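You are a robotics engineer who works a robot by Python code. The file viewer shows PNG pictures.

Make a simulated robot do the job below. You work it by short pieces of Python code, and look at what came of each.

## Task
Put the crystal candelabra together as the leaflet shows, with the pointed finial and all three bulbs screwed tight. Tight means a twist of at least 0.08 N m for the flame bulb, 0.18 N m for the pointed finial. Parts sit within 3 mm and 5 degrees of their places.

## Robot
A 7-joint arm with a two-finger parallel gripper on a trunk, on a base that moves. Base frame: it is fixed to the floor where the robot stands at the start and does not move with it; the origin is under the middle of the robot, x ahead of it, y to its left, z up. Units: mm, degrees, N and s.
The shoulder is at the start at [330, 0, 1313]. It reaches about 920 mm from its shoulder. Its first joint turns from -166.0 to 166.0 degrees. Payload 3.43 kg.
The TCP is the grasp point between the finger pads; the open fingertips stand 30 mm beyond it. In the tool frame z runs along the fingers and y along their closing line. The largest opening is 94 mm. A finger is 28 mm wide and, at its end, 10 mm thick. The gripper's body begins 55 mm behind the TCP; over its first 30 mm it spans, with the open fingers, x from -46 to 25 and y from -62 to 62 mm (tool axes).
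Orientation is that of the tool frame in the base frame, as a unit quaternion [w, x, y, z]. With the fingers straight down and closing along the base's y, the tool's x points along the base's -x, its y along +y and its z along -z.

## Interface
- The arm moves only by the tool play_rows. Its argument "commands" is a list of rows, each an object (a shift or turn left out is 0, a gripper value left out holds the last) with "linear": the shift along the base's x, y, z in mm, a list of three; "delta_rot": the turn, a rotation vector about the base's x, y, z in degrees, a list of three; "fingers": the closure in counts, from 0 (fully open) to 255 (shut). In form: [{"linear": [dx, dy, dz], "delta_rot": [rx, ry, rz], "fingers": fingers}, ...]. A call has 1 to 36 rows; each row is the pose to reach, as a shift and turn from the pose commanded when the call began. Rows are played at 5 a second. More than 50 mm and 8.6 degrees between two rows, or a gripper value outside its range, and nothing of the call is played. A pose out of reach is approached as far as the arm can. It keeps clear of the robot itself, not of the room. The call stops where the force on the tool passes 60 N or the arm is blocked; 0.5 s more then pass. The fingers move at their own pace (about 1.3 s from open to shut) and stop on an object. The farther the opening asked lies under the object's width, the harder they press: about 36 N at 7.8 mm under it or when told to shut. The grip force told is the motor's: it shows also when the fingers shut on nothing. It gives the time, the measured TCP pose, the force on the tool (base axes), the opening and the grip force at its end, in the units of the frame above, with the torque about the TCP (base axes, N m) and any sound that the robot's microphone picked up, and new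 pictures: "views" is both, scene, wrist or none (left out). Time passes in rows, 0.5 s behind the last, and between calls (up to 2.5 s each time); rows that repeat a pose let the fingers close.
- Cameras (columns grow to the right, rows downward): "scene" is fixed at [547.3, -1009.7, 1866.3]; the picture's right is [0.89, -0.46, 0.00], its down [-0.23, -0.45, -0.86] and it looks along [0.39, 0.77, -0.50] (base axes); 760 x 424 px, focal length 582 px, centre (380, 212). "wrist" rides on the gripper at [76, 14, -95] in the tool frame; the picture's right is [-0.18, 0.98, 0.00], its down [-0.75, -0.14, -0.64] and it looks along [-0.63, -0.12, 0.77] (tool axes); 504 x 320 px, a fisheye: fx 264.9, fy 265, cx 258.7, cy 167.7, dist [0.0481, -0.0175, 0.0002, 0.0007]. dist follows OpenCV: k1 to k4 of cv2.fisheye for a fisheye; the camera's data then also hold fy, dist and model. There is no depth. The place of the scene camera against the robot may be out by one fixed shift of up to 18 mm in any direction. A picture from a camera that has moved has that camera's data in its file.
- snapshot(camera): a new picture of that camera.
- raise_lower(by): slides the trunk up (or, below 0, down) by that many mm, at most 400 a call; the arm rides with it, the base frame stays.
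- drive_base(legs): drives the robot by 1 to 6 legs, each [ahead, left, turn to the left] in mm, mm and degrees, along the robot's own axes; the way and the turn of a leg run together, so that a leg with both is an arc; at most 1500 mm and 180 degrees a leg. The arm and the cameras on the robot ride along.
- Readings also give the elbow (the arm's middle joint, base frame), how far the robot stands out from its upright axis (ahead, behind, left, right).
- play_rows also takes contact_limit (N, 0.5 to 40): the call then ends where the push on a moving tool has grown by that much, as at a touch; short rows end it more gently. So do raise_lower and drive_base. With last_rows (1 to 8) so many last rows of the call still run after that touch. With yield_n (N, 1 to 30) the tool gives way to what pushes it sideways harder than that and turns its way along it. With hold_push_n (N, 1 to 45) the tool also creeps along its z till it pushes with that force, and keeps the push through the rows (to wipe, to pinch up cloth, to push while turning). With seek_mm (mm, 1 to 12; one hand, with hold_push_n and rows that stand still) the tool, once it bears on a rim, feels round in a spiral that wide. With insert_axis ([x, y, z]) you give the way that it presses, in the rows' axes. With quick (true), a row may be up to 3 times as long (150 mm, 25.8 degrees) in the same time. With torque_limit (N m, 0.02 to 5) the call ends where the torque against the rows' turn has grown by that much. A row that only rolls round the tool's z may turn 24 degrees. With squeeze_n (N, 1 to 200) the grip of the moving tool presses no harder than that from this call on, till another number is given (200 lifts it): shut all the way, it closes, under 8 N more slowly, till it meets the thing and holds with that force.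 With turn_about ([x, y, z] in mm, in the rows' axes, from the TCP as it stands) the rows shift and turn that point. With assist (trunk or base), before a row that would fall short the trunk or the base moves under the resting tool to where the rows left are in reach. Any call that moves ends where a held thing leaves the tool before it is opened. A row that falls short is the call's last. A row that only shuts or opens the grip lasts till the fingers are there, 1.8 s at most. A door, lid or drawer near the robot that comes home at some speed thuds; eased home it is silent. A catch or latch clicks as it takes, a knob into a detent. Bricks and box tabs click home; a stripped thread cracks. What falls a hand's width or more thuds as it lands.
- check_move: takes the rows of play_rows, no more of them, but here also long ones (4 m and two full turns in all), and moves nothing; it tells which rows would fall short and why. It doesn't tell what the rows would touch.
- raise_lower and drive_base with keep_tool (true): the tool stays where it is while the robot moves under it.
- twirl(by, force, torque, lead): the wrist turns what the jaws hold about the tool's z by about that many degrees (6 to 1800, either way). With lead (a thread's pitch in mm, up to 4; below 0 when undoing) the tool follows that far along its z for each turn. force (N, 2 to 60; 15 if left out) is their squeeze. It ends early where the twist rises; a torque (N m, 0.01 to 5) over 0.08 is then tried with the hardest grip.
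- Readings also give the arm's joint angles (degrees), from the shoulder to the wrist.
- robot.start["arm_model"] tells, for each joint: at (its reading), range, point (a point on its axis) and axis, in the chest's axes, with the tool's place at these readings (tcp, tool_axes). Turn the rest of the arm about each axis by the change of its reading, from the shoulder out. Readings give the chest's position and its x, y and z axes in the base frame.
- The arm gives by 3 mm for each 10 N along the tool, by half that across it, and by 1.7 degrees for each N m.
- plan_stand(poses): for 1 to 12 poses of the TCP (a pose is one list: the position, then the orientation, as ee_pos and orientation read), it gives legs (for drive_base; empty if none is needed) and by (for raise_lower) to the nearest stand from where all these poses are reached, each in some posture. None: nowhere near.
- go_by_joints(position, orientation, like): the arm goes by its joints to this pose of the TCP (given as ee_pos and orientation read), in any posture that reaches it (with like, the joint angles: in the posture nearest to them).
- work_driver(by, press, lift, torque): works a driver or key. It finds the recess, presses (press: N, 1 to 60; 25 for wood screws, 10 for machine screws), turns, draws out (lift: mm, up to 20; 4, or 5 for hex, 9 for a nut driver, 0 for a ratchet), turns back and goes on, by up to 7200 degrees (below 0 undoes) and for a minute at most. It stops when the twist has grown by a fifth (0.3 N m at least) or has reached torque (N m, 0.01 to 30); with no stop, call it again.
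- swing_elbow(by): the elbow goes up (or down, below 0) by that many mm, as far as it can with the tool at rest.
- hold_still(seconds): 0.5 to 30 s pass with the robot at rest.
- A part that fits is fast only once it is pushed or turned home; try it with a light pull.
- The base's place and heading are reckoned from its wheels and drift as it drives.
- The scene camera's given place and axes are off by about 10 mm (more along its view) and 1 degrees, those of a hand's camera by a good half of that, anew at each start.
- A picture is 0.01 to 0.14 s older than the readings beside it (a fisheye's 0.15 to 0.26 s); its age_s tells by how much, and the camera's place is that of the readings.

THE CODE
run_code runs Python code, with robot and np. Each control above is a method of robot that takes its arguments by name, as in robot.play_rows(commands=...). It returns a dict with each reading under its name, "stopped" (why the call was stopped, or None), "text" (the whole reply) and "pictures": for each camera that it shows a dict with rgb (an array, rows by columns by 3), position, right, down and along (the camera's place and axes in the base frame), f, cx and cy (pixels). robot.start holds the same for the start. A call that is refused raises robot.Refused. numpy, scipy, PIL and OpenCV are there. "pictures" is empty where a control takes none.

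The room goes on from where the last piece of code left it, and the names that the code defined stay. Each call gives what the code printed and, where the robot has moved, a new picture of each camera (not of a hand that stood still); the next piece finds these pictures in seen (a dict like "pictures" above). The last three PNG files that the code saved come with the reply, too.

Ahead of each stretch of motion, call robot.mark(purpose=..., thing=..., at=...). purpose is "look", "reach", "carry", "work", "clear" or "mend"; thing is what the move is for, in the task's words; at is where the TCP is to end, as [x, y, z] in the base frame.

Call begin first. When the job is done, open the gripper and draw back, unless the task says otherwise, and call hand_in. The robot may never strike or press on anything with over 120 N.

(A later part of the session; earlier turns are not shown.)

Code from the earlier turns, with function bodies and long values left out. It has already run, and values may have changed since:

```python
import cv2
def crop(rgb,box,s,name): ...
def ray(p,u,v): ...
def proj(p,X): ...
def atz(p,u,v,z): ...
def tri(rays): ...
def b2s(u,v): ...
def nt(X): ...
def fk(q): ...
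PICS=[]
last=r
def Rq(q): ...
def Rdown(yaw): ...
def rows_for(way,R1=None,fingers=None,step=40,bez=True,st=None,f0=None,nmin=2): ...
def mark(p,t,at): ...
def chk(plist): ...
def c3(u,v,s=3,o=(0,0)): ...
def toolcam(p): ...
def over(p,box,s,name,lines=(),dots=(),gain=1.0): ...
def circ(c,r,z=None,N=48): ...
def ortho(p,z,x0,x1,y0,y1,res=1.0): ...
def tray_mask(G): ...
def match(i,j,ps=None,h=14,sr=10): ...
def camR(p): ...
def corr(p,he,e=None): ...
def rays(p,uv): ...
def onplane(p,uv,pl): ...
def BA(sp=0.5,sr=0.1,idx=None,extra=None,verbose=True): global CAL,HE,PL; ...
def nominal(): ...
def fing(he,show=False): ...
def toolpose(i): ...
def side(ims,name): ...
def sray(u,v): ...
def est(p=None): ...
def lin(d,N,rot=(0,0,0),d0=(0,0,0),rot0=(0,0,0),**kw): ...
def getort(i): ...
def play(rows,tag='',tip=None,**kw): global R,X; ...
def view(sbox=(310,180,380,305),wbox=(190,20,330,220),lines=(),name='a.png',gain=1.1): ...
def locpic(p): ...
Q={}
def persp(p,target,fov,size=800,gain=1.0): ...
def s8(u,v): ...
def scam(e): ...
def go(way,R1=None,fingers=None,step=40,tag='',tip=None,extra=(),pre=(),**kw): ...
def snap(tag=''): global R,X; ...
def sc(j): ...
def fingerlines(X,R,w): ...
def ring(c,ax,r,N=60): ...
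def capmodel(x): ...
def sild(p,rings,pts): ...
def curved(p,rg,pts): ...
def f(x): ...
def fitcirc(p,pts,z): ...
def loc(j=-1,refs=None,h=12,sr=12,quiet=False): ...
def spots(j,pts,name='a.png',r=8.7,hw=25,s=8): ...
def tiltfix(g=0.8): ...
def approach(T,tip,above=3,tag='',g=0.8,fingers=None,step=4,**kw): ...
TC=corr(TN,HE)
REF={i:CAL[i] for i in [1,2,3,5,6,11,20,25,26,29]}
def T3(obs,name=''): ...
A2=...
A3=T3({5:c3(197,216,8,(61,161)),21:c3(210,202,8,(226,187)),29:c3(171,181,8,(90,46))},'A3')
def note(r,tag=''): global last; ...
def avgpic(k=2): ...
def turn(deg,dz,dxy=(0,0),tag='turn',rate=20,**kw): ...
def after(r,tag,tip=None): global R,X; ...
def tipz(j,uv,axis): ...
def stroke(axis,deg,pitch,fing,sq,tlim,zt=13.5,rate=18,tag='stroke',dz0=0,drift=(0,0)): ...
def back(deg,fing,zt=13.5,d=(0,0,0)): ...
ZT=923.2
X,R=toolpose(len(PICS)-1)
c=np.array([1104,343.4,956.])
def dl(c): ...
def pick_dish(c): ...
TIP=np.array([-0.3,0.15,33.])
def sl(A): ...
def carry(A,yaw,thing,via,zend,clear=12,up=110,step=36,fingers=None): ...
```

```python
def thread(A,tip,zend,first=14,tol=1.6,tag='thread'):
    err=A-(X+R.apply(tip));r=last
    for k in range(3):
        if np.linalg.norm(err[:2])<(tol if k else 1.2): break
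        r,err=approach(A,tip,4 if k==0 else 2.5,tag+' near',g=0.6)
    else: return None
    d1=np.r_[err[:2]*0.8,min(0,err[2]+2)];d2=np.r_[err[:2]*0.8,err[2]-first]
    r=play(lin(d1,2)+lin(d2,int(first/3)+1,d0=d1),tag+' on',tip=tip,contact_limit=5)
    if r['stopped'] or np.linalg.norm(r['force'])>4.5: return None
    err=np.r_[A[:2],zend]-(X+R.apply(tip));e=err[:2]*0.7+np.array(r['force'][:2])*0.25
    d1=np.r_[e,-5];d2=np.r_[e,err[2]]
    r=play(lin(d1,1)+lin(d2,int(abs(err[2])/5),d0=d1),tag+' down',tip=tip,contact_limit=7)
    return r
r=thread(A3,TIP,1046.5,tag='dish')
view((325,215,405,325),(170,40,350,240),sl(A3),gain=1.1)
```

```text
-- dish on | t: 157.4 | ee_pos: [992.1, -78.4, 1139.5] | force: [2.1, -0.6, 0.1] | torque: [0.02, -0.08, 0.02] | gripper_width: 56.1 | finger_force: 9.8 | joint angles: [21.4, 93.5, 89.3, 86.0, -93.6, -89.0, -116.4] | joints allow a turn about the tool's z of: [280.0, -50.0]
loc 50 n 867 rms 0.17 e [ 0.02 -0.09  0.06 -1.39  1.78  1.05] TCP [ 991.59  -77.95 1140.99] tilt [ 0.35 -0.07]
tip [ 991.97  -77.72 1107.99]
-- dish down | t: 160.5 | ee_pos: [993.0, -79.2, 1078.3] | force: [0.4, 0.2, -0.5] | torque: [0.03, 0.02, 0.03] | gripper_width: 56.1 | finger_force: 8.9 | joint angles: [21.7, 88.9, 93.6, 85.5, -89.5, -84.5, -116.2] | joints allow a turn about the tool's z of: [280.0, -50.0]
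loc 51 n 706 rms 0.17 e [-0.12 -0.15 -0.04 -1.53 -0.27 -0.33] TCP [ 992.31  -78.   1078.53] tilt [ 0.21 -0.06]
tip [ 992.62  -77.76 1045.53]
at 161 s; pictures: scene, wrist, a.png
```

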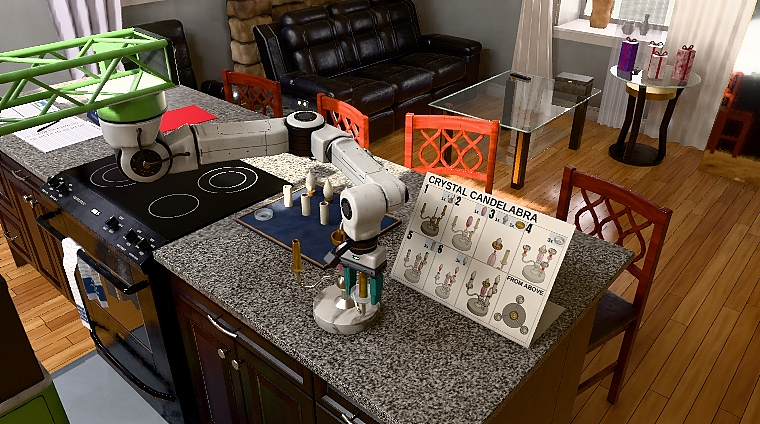

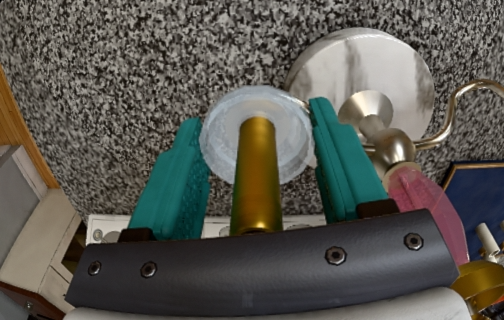

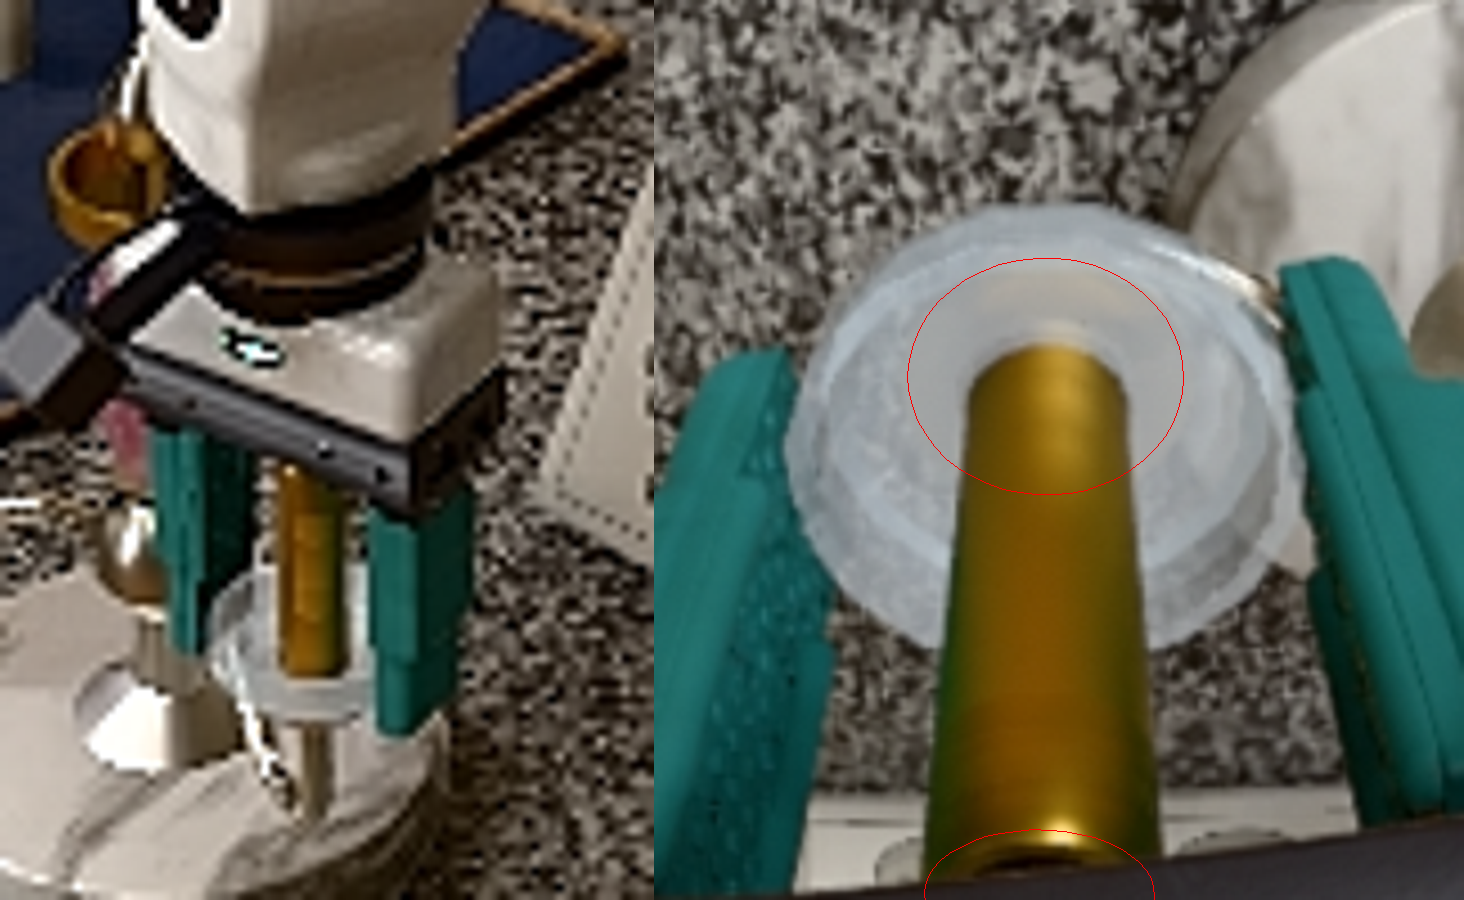

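```python
def release(thing,fing,rise,rot=0):
    mark('clear',thing,X+[0,0,rise])
    return play([dict(linear=[0,0,0],fingers=fing)]+lin((0,0,15),1,fingers=fing)+lin((0,0,rise),int(np.ceil(rise/32)),(0,0,rot),d0=(0,0,15),fingers=fing),thing+' clear')
r=release('glass dish',55,95)
view((325,215,405,325),(170,20,350,200),sl(A3),name='b.png')
c=np.r_[Q['dishB'][:2],956]
mark('reach','glass dish',c)
r=go([X+[0,0,75],X+[35,70,80],c+[-40,-90,280],c+[0,0,110],c+[0,0,22]],Rdown(-69),fingers=40,step=42,tag='dishB above')
view((320,160,400,260),(170,30,350,210),dl(c),gain=1.2)
```

```text
-- glass dish clear | t: 162.4 | ee_pos: [991.6, -80.0, 1172.3] | force: [-0.1, -0.4, 0.4] | torque: [0.02, 0.03, 0.0] | gripper_width: 73.5 | finger_force: 0.1 | joint angles: [21.4, 96.6, 87.8, 85.4, -96.7, -90.8, -116.0] | joints allow a turn about the tool's z of: [280.0, -60.0]
loc 52 n 1073 rms 0.17 e [-0.03 -0.17 -0.02 -0.75  1.64 -1.03] TCP [ 990.89  -78.05 1171.48] tilt [ 0.39 -0.04]
-- dishB above | t: 167.9 | ee_pos: [1179.4, 339.0, 980.5] | force: [0.9, -0.9, 0.4] | torque: [0.02, 0.02, 0.02] | gripper_width: 79.4 | finger_force: 0.1 | joint angles: [-23.6, 76.1, 94.0, 73.1, -78.8, -81.9, 38.9] | joints allow a turn about the tool's z of: [130.0, -210.0]
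loc 53 n 49 rms 0.15 e [-0.14  0.17 -0.04 -0.41  1.51  0.95] TCP [1178.31  338.62  980.84] tilt [-0.07  0.69]
target err [-0.07 -3.82  2.84]
at 168 s; pictures: scene, wrist, b.png, a.png
```

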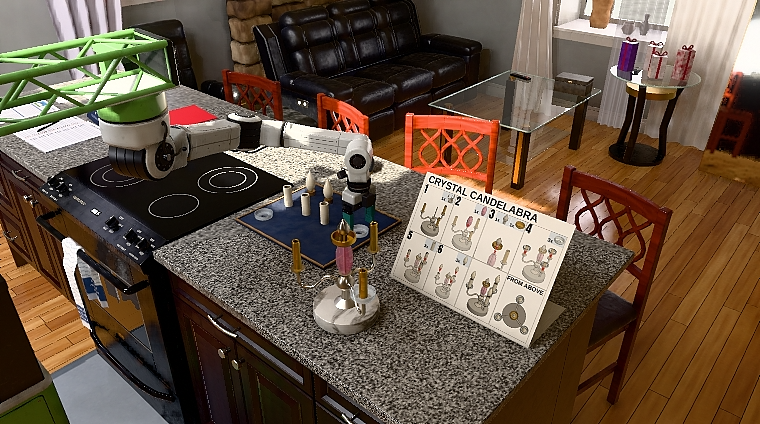

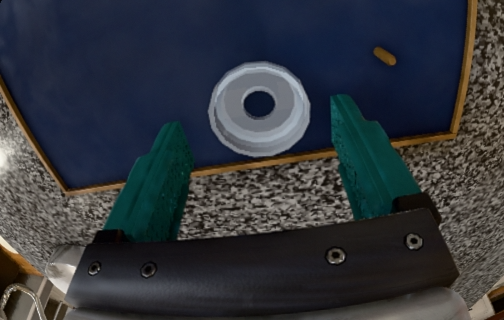

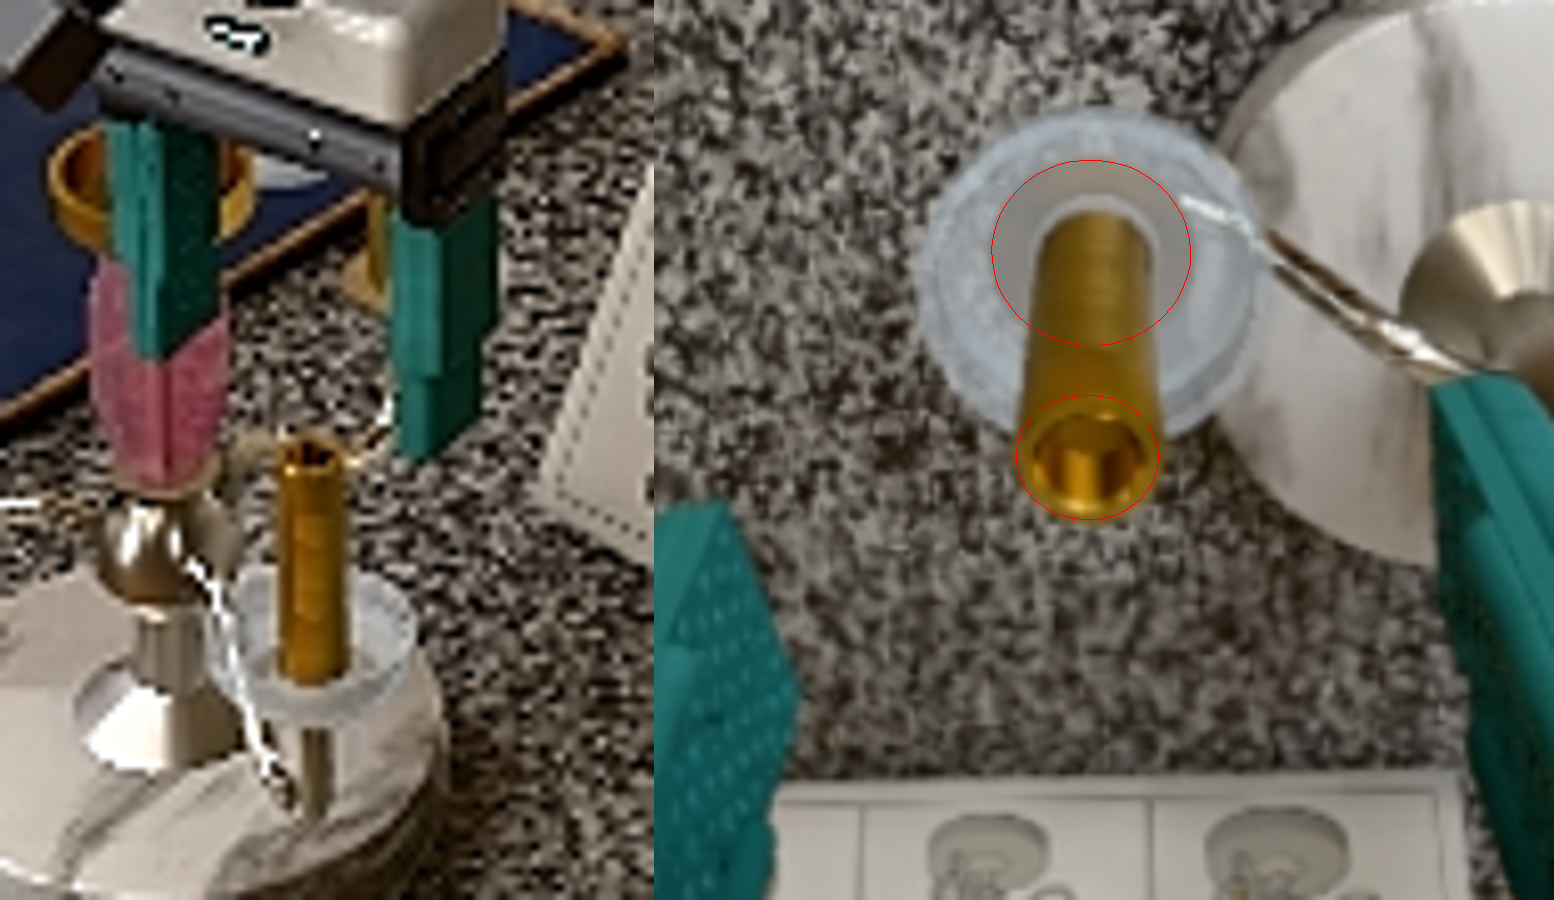

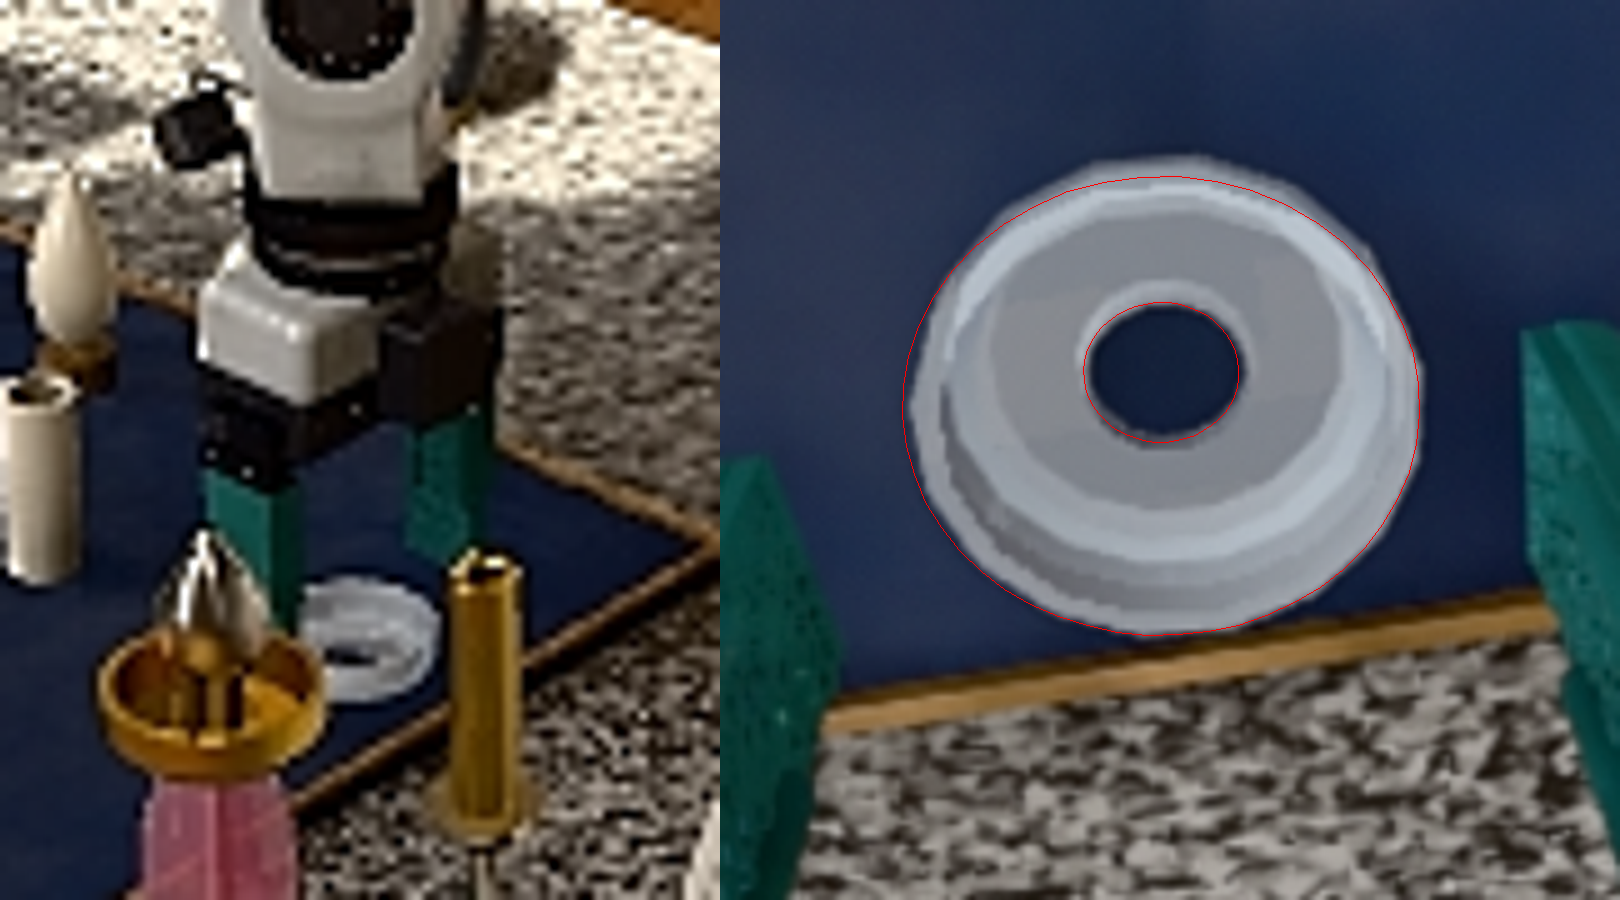

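```python
REF[53]=CAL[53];REF[52]=CAL[52]
def hole(j=-1):
    im=PICS[j]['rgb'][105:155,228:288];m=(im.mean(2)<95).astype(np.uint8)
    nn,lab,st,ce=cv2.connectedComponentsWithStats(m);k=1+np.argmax(st[1:,4]);uv=ce[k]+[228,105]
    h=atz(TC,*uv,28.6);print('hole',uv,st[k,4],h);return h
hole(48)
r=pick_dish(Q['dishB']+[0.4,0.2,0]);h_=hole()
view((320,160,400,260),(170,50,350,230),dl(Q['dishB']),gain=1.2)
```

```text
hole [256.9 129.9] 779 [ 0.09  0.31 28.6 ]
-- dish around | t: 169.2 | ee_pos: [1179.9, 345.0, 957.0] | force: [-0.6, 0.1, 0.2] | torque: [0.03, 0.04, 0.0] | gripper_width: 72.4 | finger_force: 0.1 | joint angles: [-24.0, 74.0, 94.5, 71.3, -77.9, -80.3, 40.7] | joints allow a turn about the tool's z of: [130.0, -210.0]
loc 54 n 0 rms 0.00 e [0. 0. 0. 0. 0. 0.] TCP [1178.68  344.69  957.91] tilt [-0.12  0.13]
tip [1178.61  344.76  924.91]
ERR [ 0.17 -2.12 -1.71] in tool [-2.04 -0.62  1.71]
-- dish grip | t: 170.9 | ee_pos: [1178.9, 344.8, 957.5] | force: [0.1, -0.1, 0.7] | torque: [0.01, -0.01, -0.01] | gripper_width: 55.9 | finger_force: 8.0 | joint angles: [-23.9, 73.9, 94.5, 71.4, -77.6, -80.3, 40.4] | joints allow a turn about the tool's z of: [130.0, -210.0]
loc 55 n 0 rms 0.00 e [0. 0. 0. 0. 0. 0.] TCP [1178.74  344.37  956.53] tilt [-0.03  0.36]
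tip [1178.72  344.58  923.53]
dish in tool [-1.83 -0.66 33.32]
hole [257.17 129.4 ] 770 [ 0.38  0.51 28.6 ]
at 171 s; pictures: scene, wrist, a.png
```

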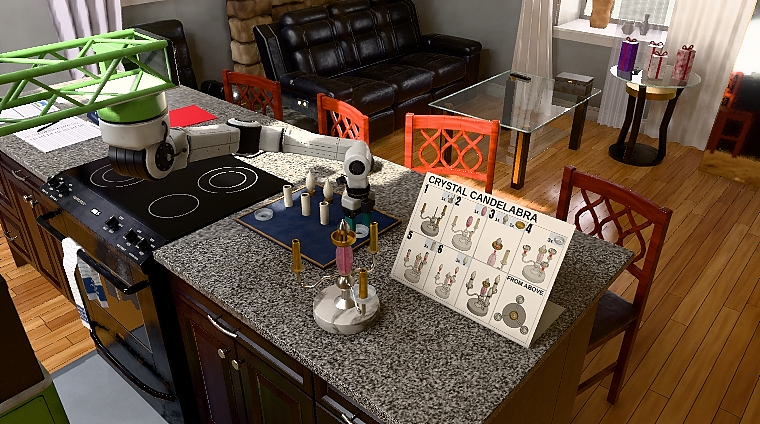

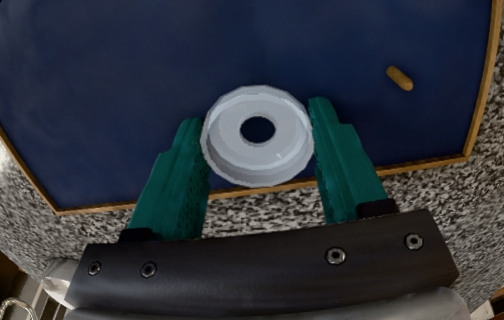

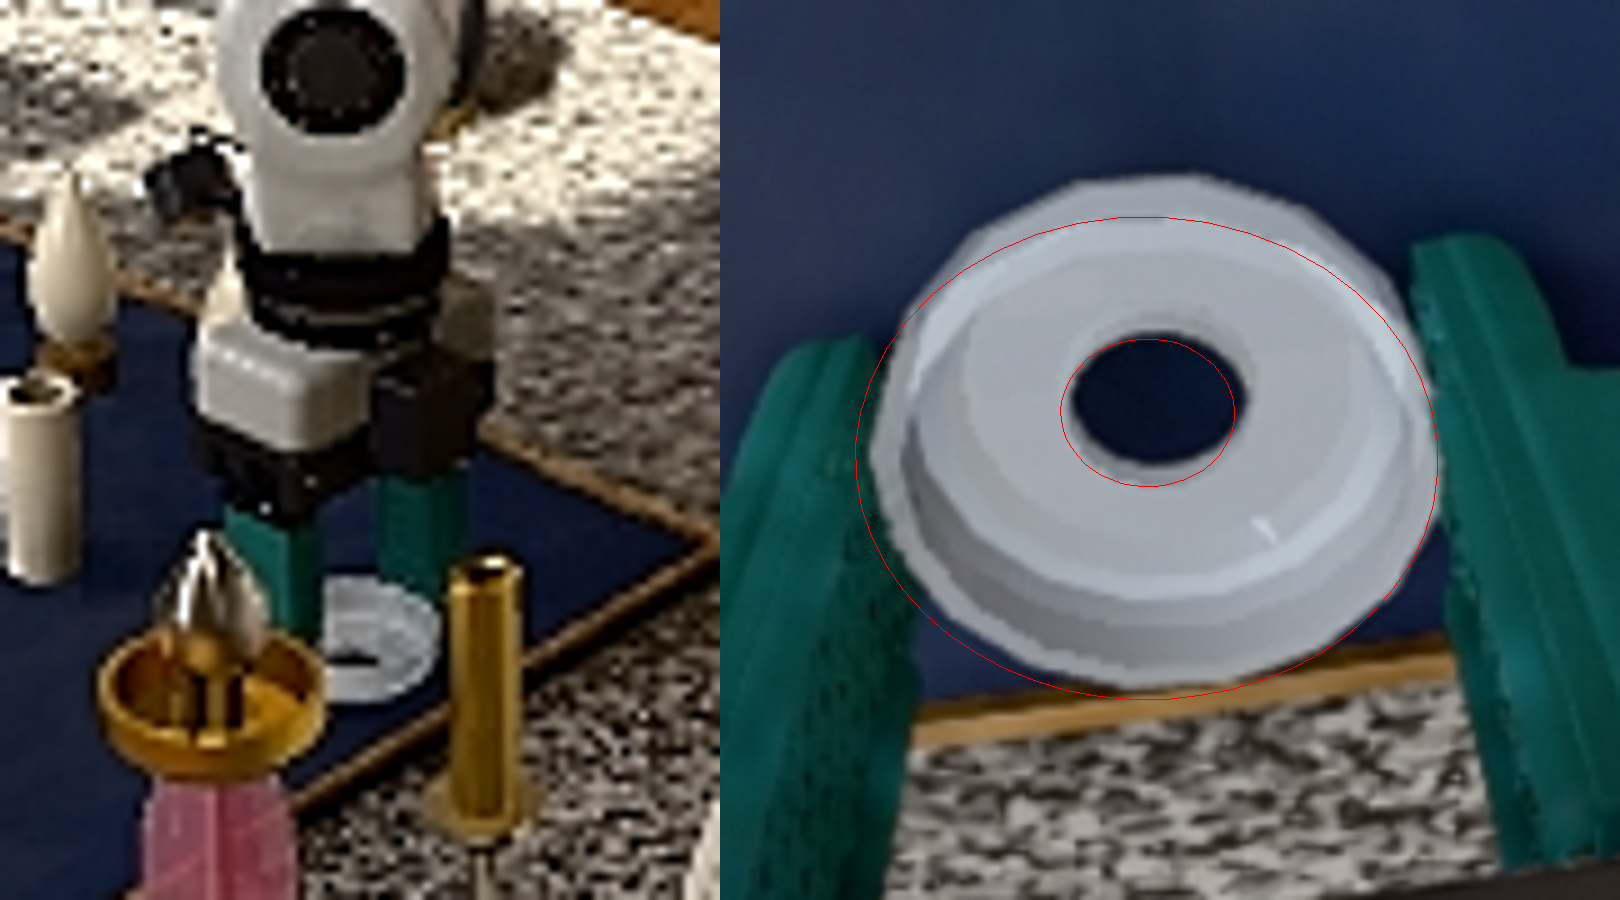

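```python
TIP=np.array([-0.1,0.3,33.5])
r=carry(A2,-100,'glass dish',[(1150,250,1205)],1079,fingers=116,up=130)
view((335,180,415,290),(170,20,350,200),sl(A2),gain=1.1)
```

```text
-- glass dish above | t: 174.9 | ee_pos: [1100.4, 85.2, 1167.5] | force: [-0.6, -0.1, 0.4] | torque: [0.03, 0.0, 0.01] | gripper_width: 55.9 | finger_force: 7.9 | joint angles: [-0.9, 92.4, 84.0, 86.2, -93.4, -94.5, 35.4] | joints allow a turn about the tool's z of: [140.0, -200.0]
loc 56 n 573 rms 0.25 e [-0.11 -0.17  0.41 -1.67  0.9  -0.02] TCP [1099.56   85.64 1168.03] tilt [-0.01 -0.34]
tip [1099.83   85.29 1134.54]
target err [-0.97 -2.61  2.41]
at 175 s; pictures: scene, wrist, a.png
```

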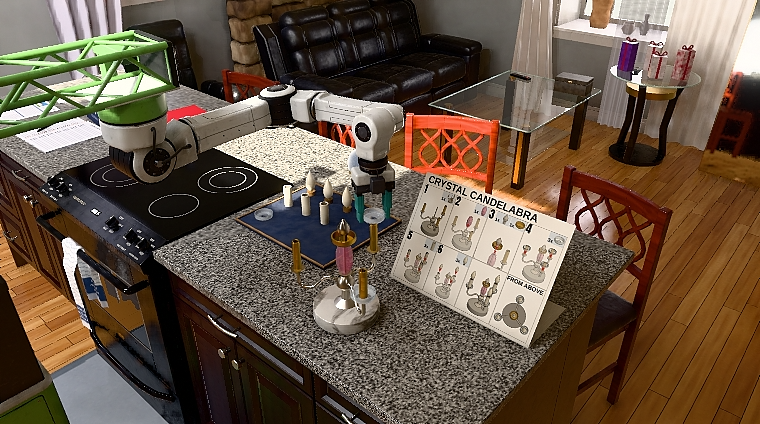

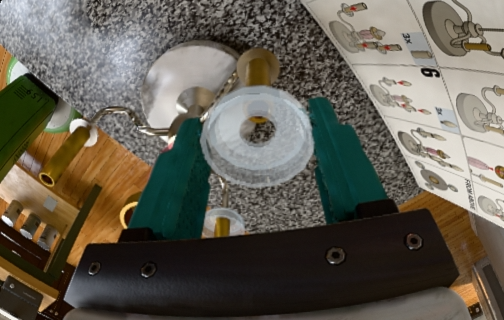

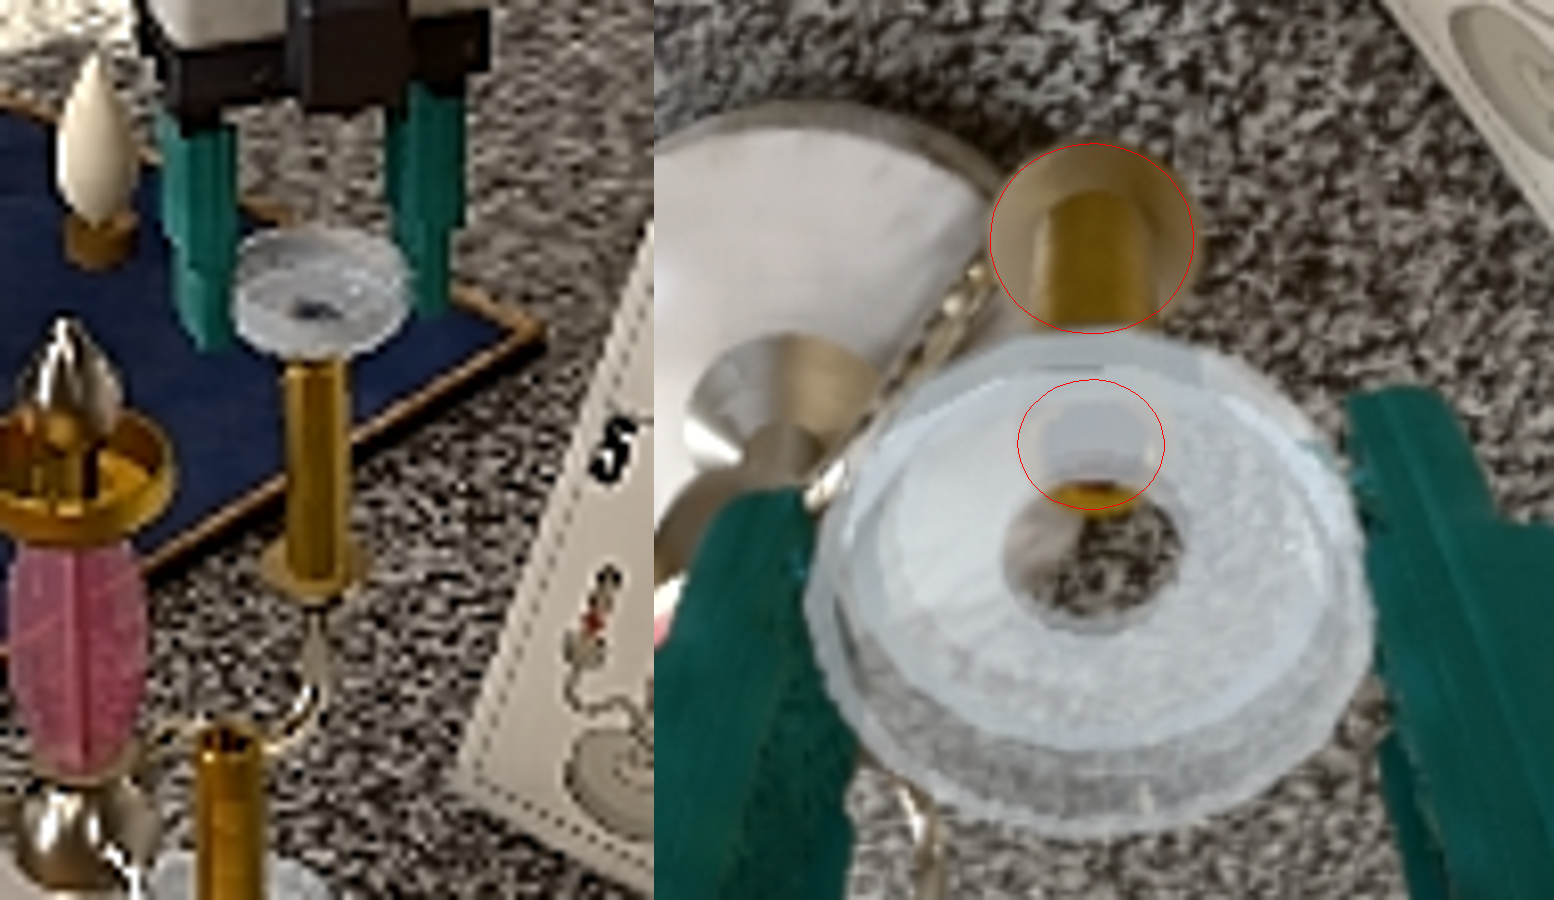

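```python
TIP=np.array([-0.9,0.3,33.5])
r=thread(A2+[0.5,-0.2,0],TIP,1047.5,tag='dish')
view((335,180,415,290),(170,40,350,240),sl(A2),gain=1.1)
```

```text
-- dish near | t: 176.5 | ee_pos: [1104.5, 90.7, 1155.5] | force: [-0.2, 0.5, 0.0] | torque: [-0.02, -0.02, -0.01] | gripper_width: 55.9 | finger_force: 8.4 | joint angles: [-1.4, 91.3, 84.6, 86.3, -92.3, -93.9, 36.1] | joints allow a turn about the tool's z of: [130.0, -200.0]
loc 57 n 578 rms 0.24 e [ 0.19  0.03  0.01 -0.58 -0.52  1.07] TCP [1102.25   89.18 1156.92] tilt [-0.26 -0.08]
tip [1102.23   88.19 1123.43]
ERR [-0.93 -0.28 -3.3 ] in tool [-0.44 -0.85  3.31]
-- dish on | t: 178.3 | ee_pos: [1102.4, 88.9, 1140.0] | force: [-0.9, -2.4, -0.2] | torque: [-0.09, 0.01, 0.02] | gripper_width: 55.9 | finger_force: 7.8 | joint angles: [-1.5, 89.8, 85.4, 86.7, -91.0, -92.8, 35.9] | joints allow a turn about the tool's z of: [130.0, -200.0]
loc 58 n 562 rms 0.24 e [ 0.12 -0.04 -0.04 -1.12 -1.05  2.91] TCP [1101.37   89.3  1142.57] tilt [-0.25 -0.24]
tip [1101.36   88.22 1109.07]
-- dish down | t: 181.2 | ee_pos: [1102.0, 90.2, 1077.1] | force: [1.5, -1.1, 3.4] | torque: [0.0, 0.04, -0.01] | gripper_width: 56.0 | finger_force: 7.6 | joint angles: [-1.4, 85.3, 89.7, 86.6, -86.6, -88.3, 35.9] | joints allow a turn about the tool's z of: [130.0, -210.0]
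loc 59 n 444 rms 0.19 e [ 0.13  0.18 -0.09 -0.28 -0.44  5.03] TCP [1101.25   89.38 1082.  ] tilt [-0.3  -0.08]
tip [1101.2    88.39 1048.5 ]
at 181 s; pictures: scene, wrist, a.png
```

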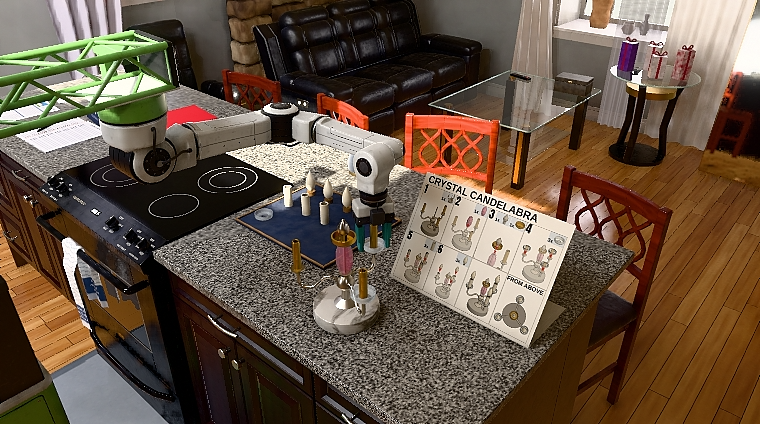

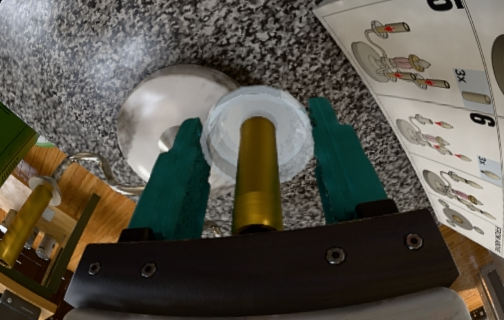

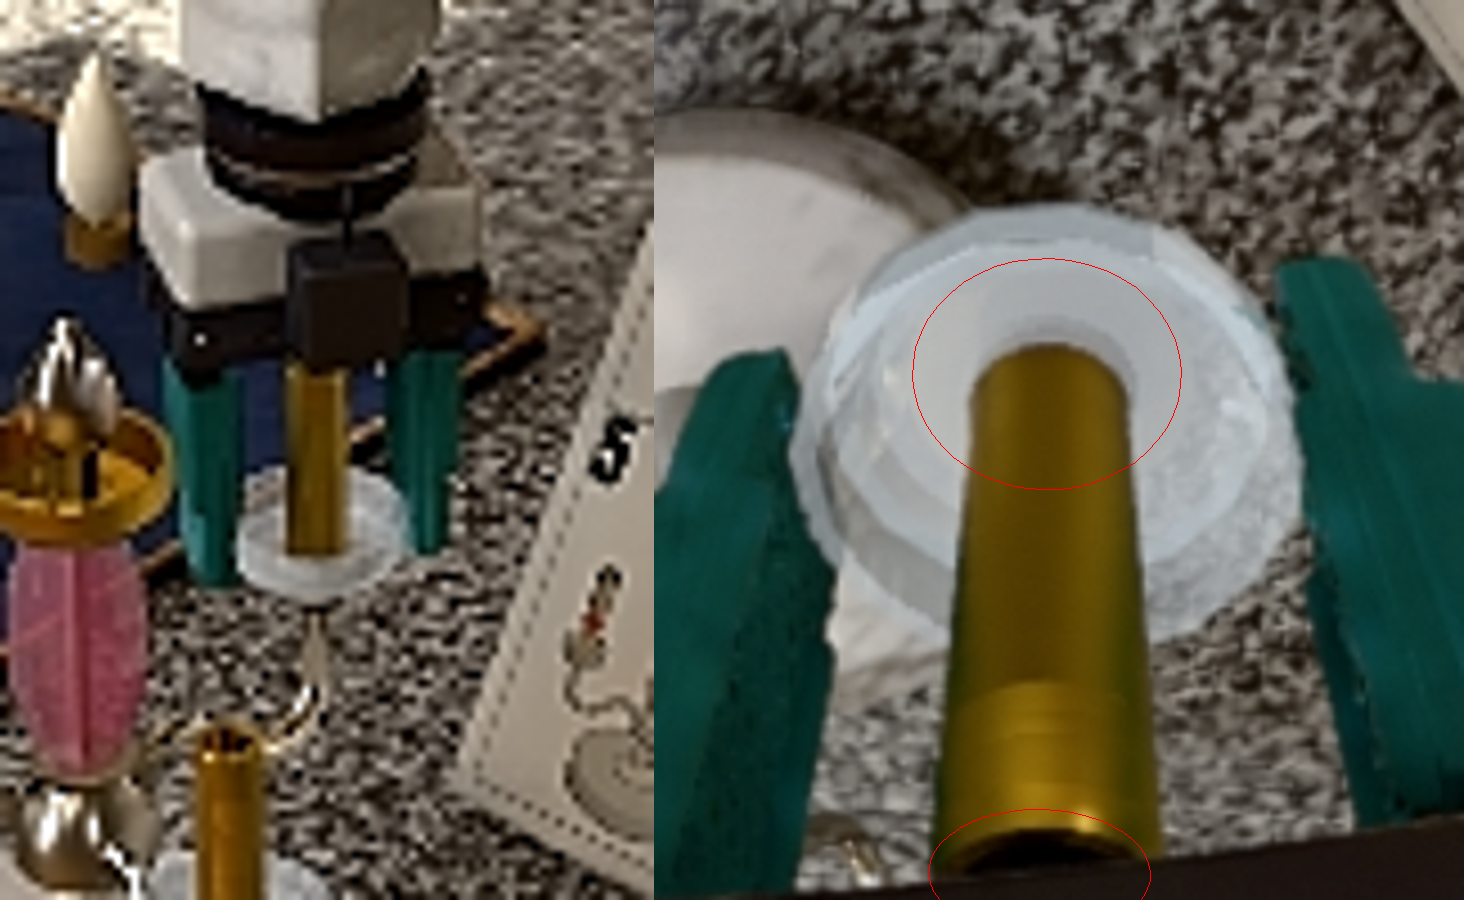

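```python
r=release('glass dish',55,95)
view((335,180,415,290),(170,20,350,200),sl(A2),name='b.png')
c=np.r_[Q['dishC'][:2],956]
mark('reach','glass dish',c)
r=go([X+[0,10,25],(1000,470,1160),c+[0,0,110],c+[0,0,22]],Rdown(0),fingers=40,step=42,tag='dishC above')
view((225,150,305,250),(170,30,350,210),dl(c),gain=1.2)
```

```text
-- glass dish clear | t: 183.2 | ee_pos: [1103.7, 89.7, 1172.9] | force: [-0.3, 1.1, -0.2] | torque: [-0.01, -0.03, -0.02] | gripper_width: 73.9 | finger_force: 0.0 | joint angles: [-1.3, 92.3, 83.1, 86.0, -93.1, -95.2, 36.1] | joints allow a turn about the tool's z of: [130.0, -200.0]
loc 60 n 855 rms 0.24 e [ 0.1   0.03  0.06 -0.89 -0.72  2.  ] TCP [1102.8    89.57 1173.93] tilt [-0.05 -0.15]
-- dishC above | t: 188.1 | ee_pos: [952.4, 570.2, 975.0] | force: [-0.1, -0.2, 0.0] | torque: [0.02, 0.01, 0.02] | gripper_width: 78.8 | finger_force: 0.0 | joint angles: [-74.9, 71.5, 97.4, 102.9, -72.1, -86.8, -8.9] | joints allow a turn about the tool's z of: [150.0, -170.0]
loc 61 n 72 rms 0.05 e [-0.08 -0.05 -0.07  1.24  0.27  2.14] TCP [952.4  570.84 977.  ] tilt [0.4  0.02]
target err [-0.66  0.64 -1.  ]
at 188 s; pictures: scene, wrist, b.png, a.png
```

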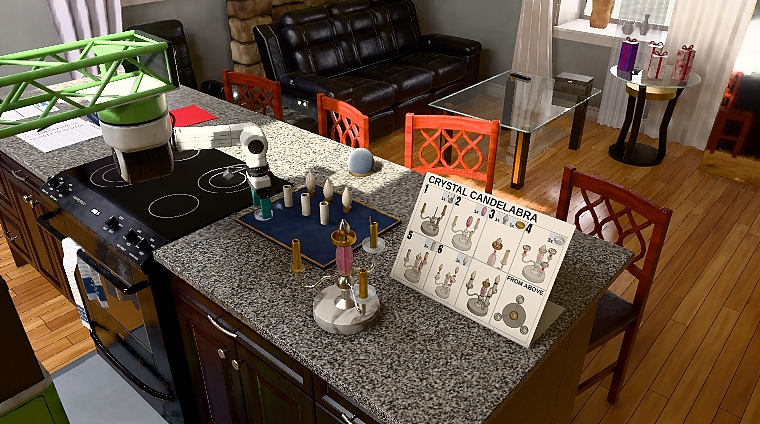

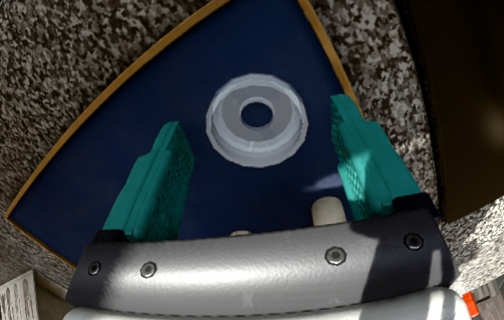

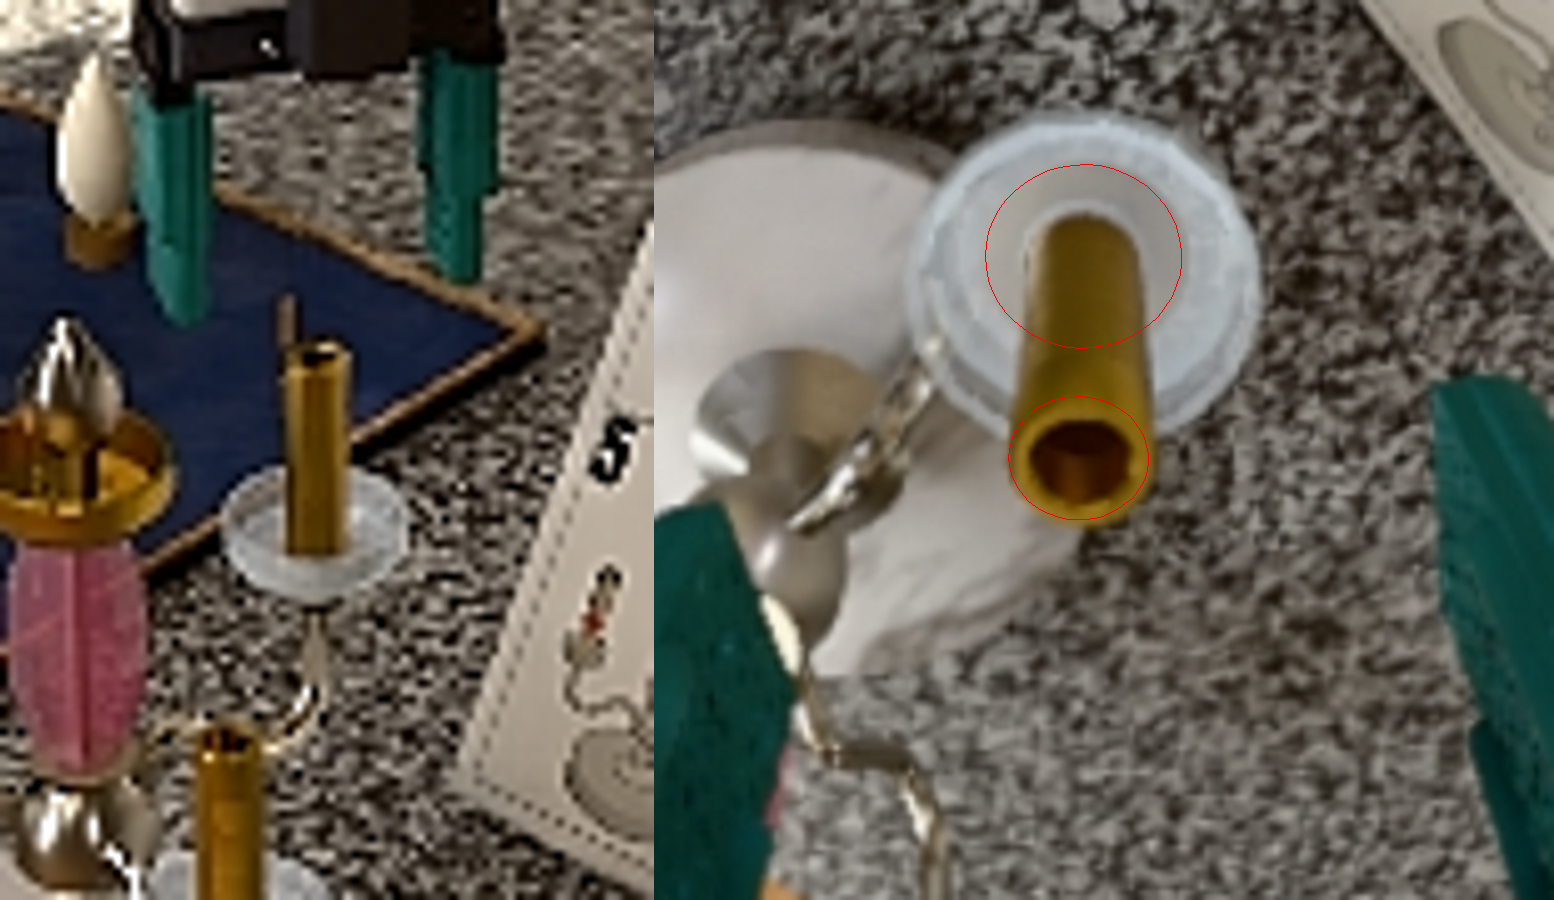

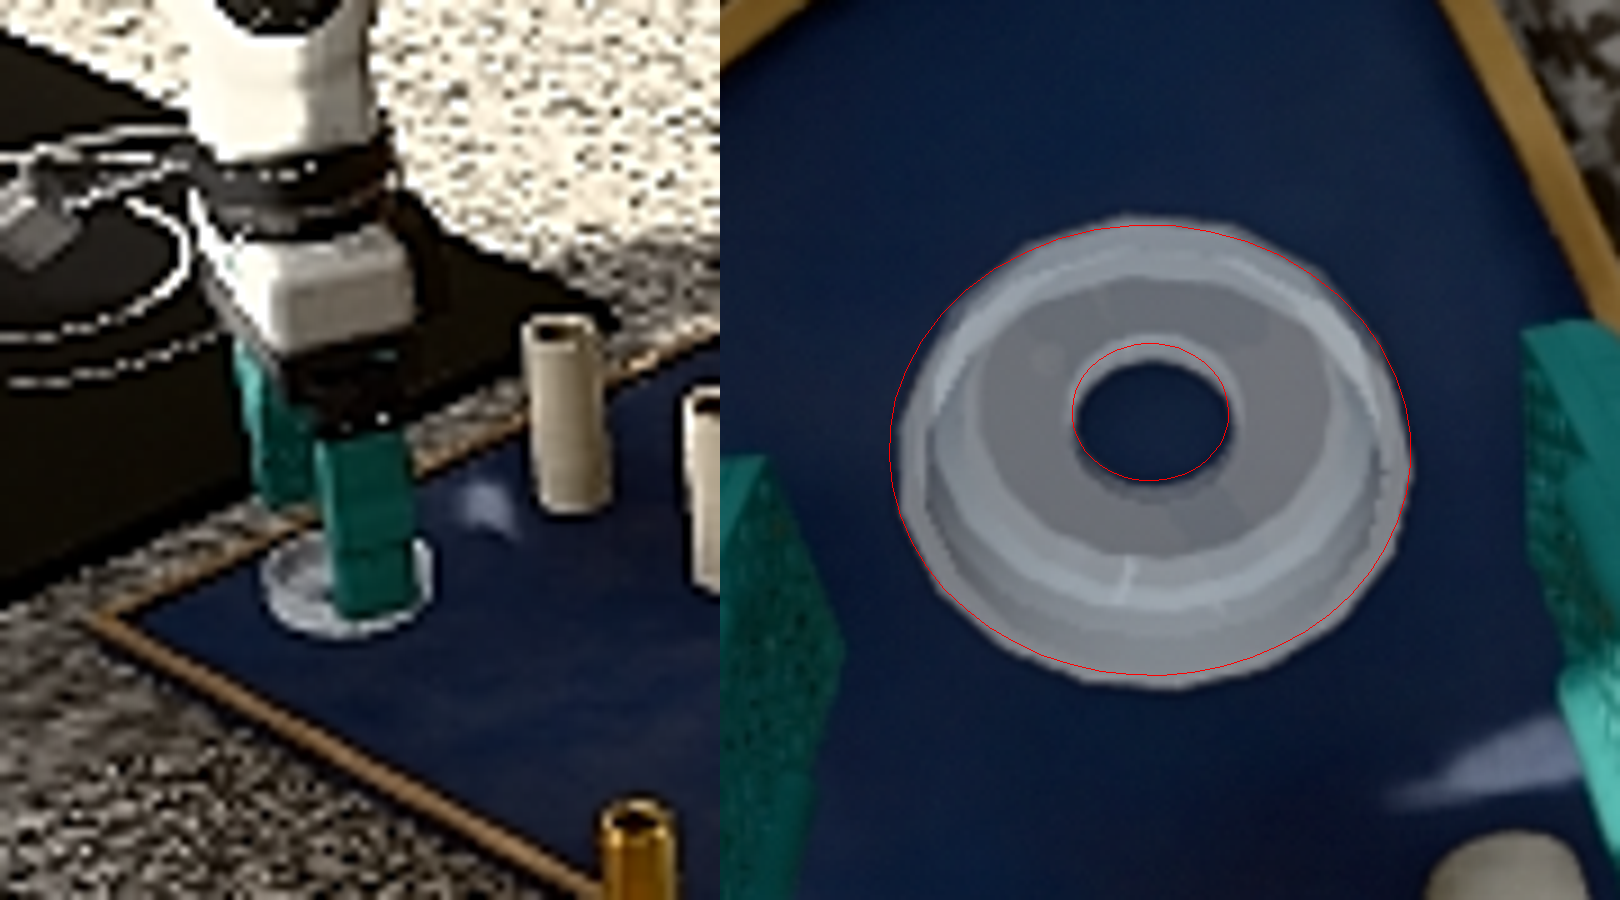

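```python
REF[61]=CAL[61]
Q['dishC']=T3({1:c3(852,226),26:(391,42),28:(408,47),61:c3(1153-720,421,5,(170,30))},'dishC')
ZT=Q['dishC'][2]-4.4
r=pick_dish(Q['dishC']);h_=hole()
view((225,150,305,250),(170,50,350,230),dl(Q['dishC']),gain=1.2)
```

```text
dishC [953.32 570.44 928.91] [0.45 0.42 0.22 0.2 ]
-- dish around | t: 189.1 | ee_pos: [953.9, 571.2, 960.5] | force: [0.3, -0.2, 0.4] | torque: [0.0, 0.0, -0.01] | gripper_width: 72.1 | finger_force: 0.0 | joint angles: [-74.4, 70.3, 98.5, 101.3, -71.1, -86.1, -8.3] | joints allow a turn about the tool's z of: [160.0, -170.0]
loc 62 n 53 rms 0.04 e [-0.04 -0.02 -0.04  0.05  0.2   3.18] TCP [953.37 570.45 963.79] tilt [-0.12 -0.18]
tip [953.3  570.35 930.79]
ERR [ 0.02  0.09 -6.28] in tool [-0.03  0.11  6.28]
-- dish grip | t: 190.6 | ee_pos: [953.1, 569.8, 954.7] | force: [-1.3, -0.3, 3.0] | torque: [-0.06, 0.07, -0.03] | gripper_width: 57.3 | finger_force: 9.4 | joint angles: [-74.5, 69.8, 98.9, 101.2, -70.2, -85.6, -8.4] | joints allow a turn about the tool's z of: [160.0, -170.0]
loc 63 n 34 rms 0.06 e [-0.04  0.03 -0.01  0.27 -0.89  1.93] TCP [953.38 570.29 957.06] tilt [0.1  0.09]
tip [953.43 570.34 924.06]
dish in tool [ 0.11  0.1  32.55]
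hole [257.07 132.79] 928 [-1.74  0.06 28.6 ]
at 191 s; pictures: scene, wrist, a.png
```

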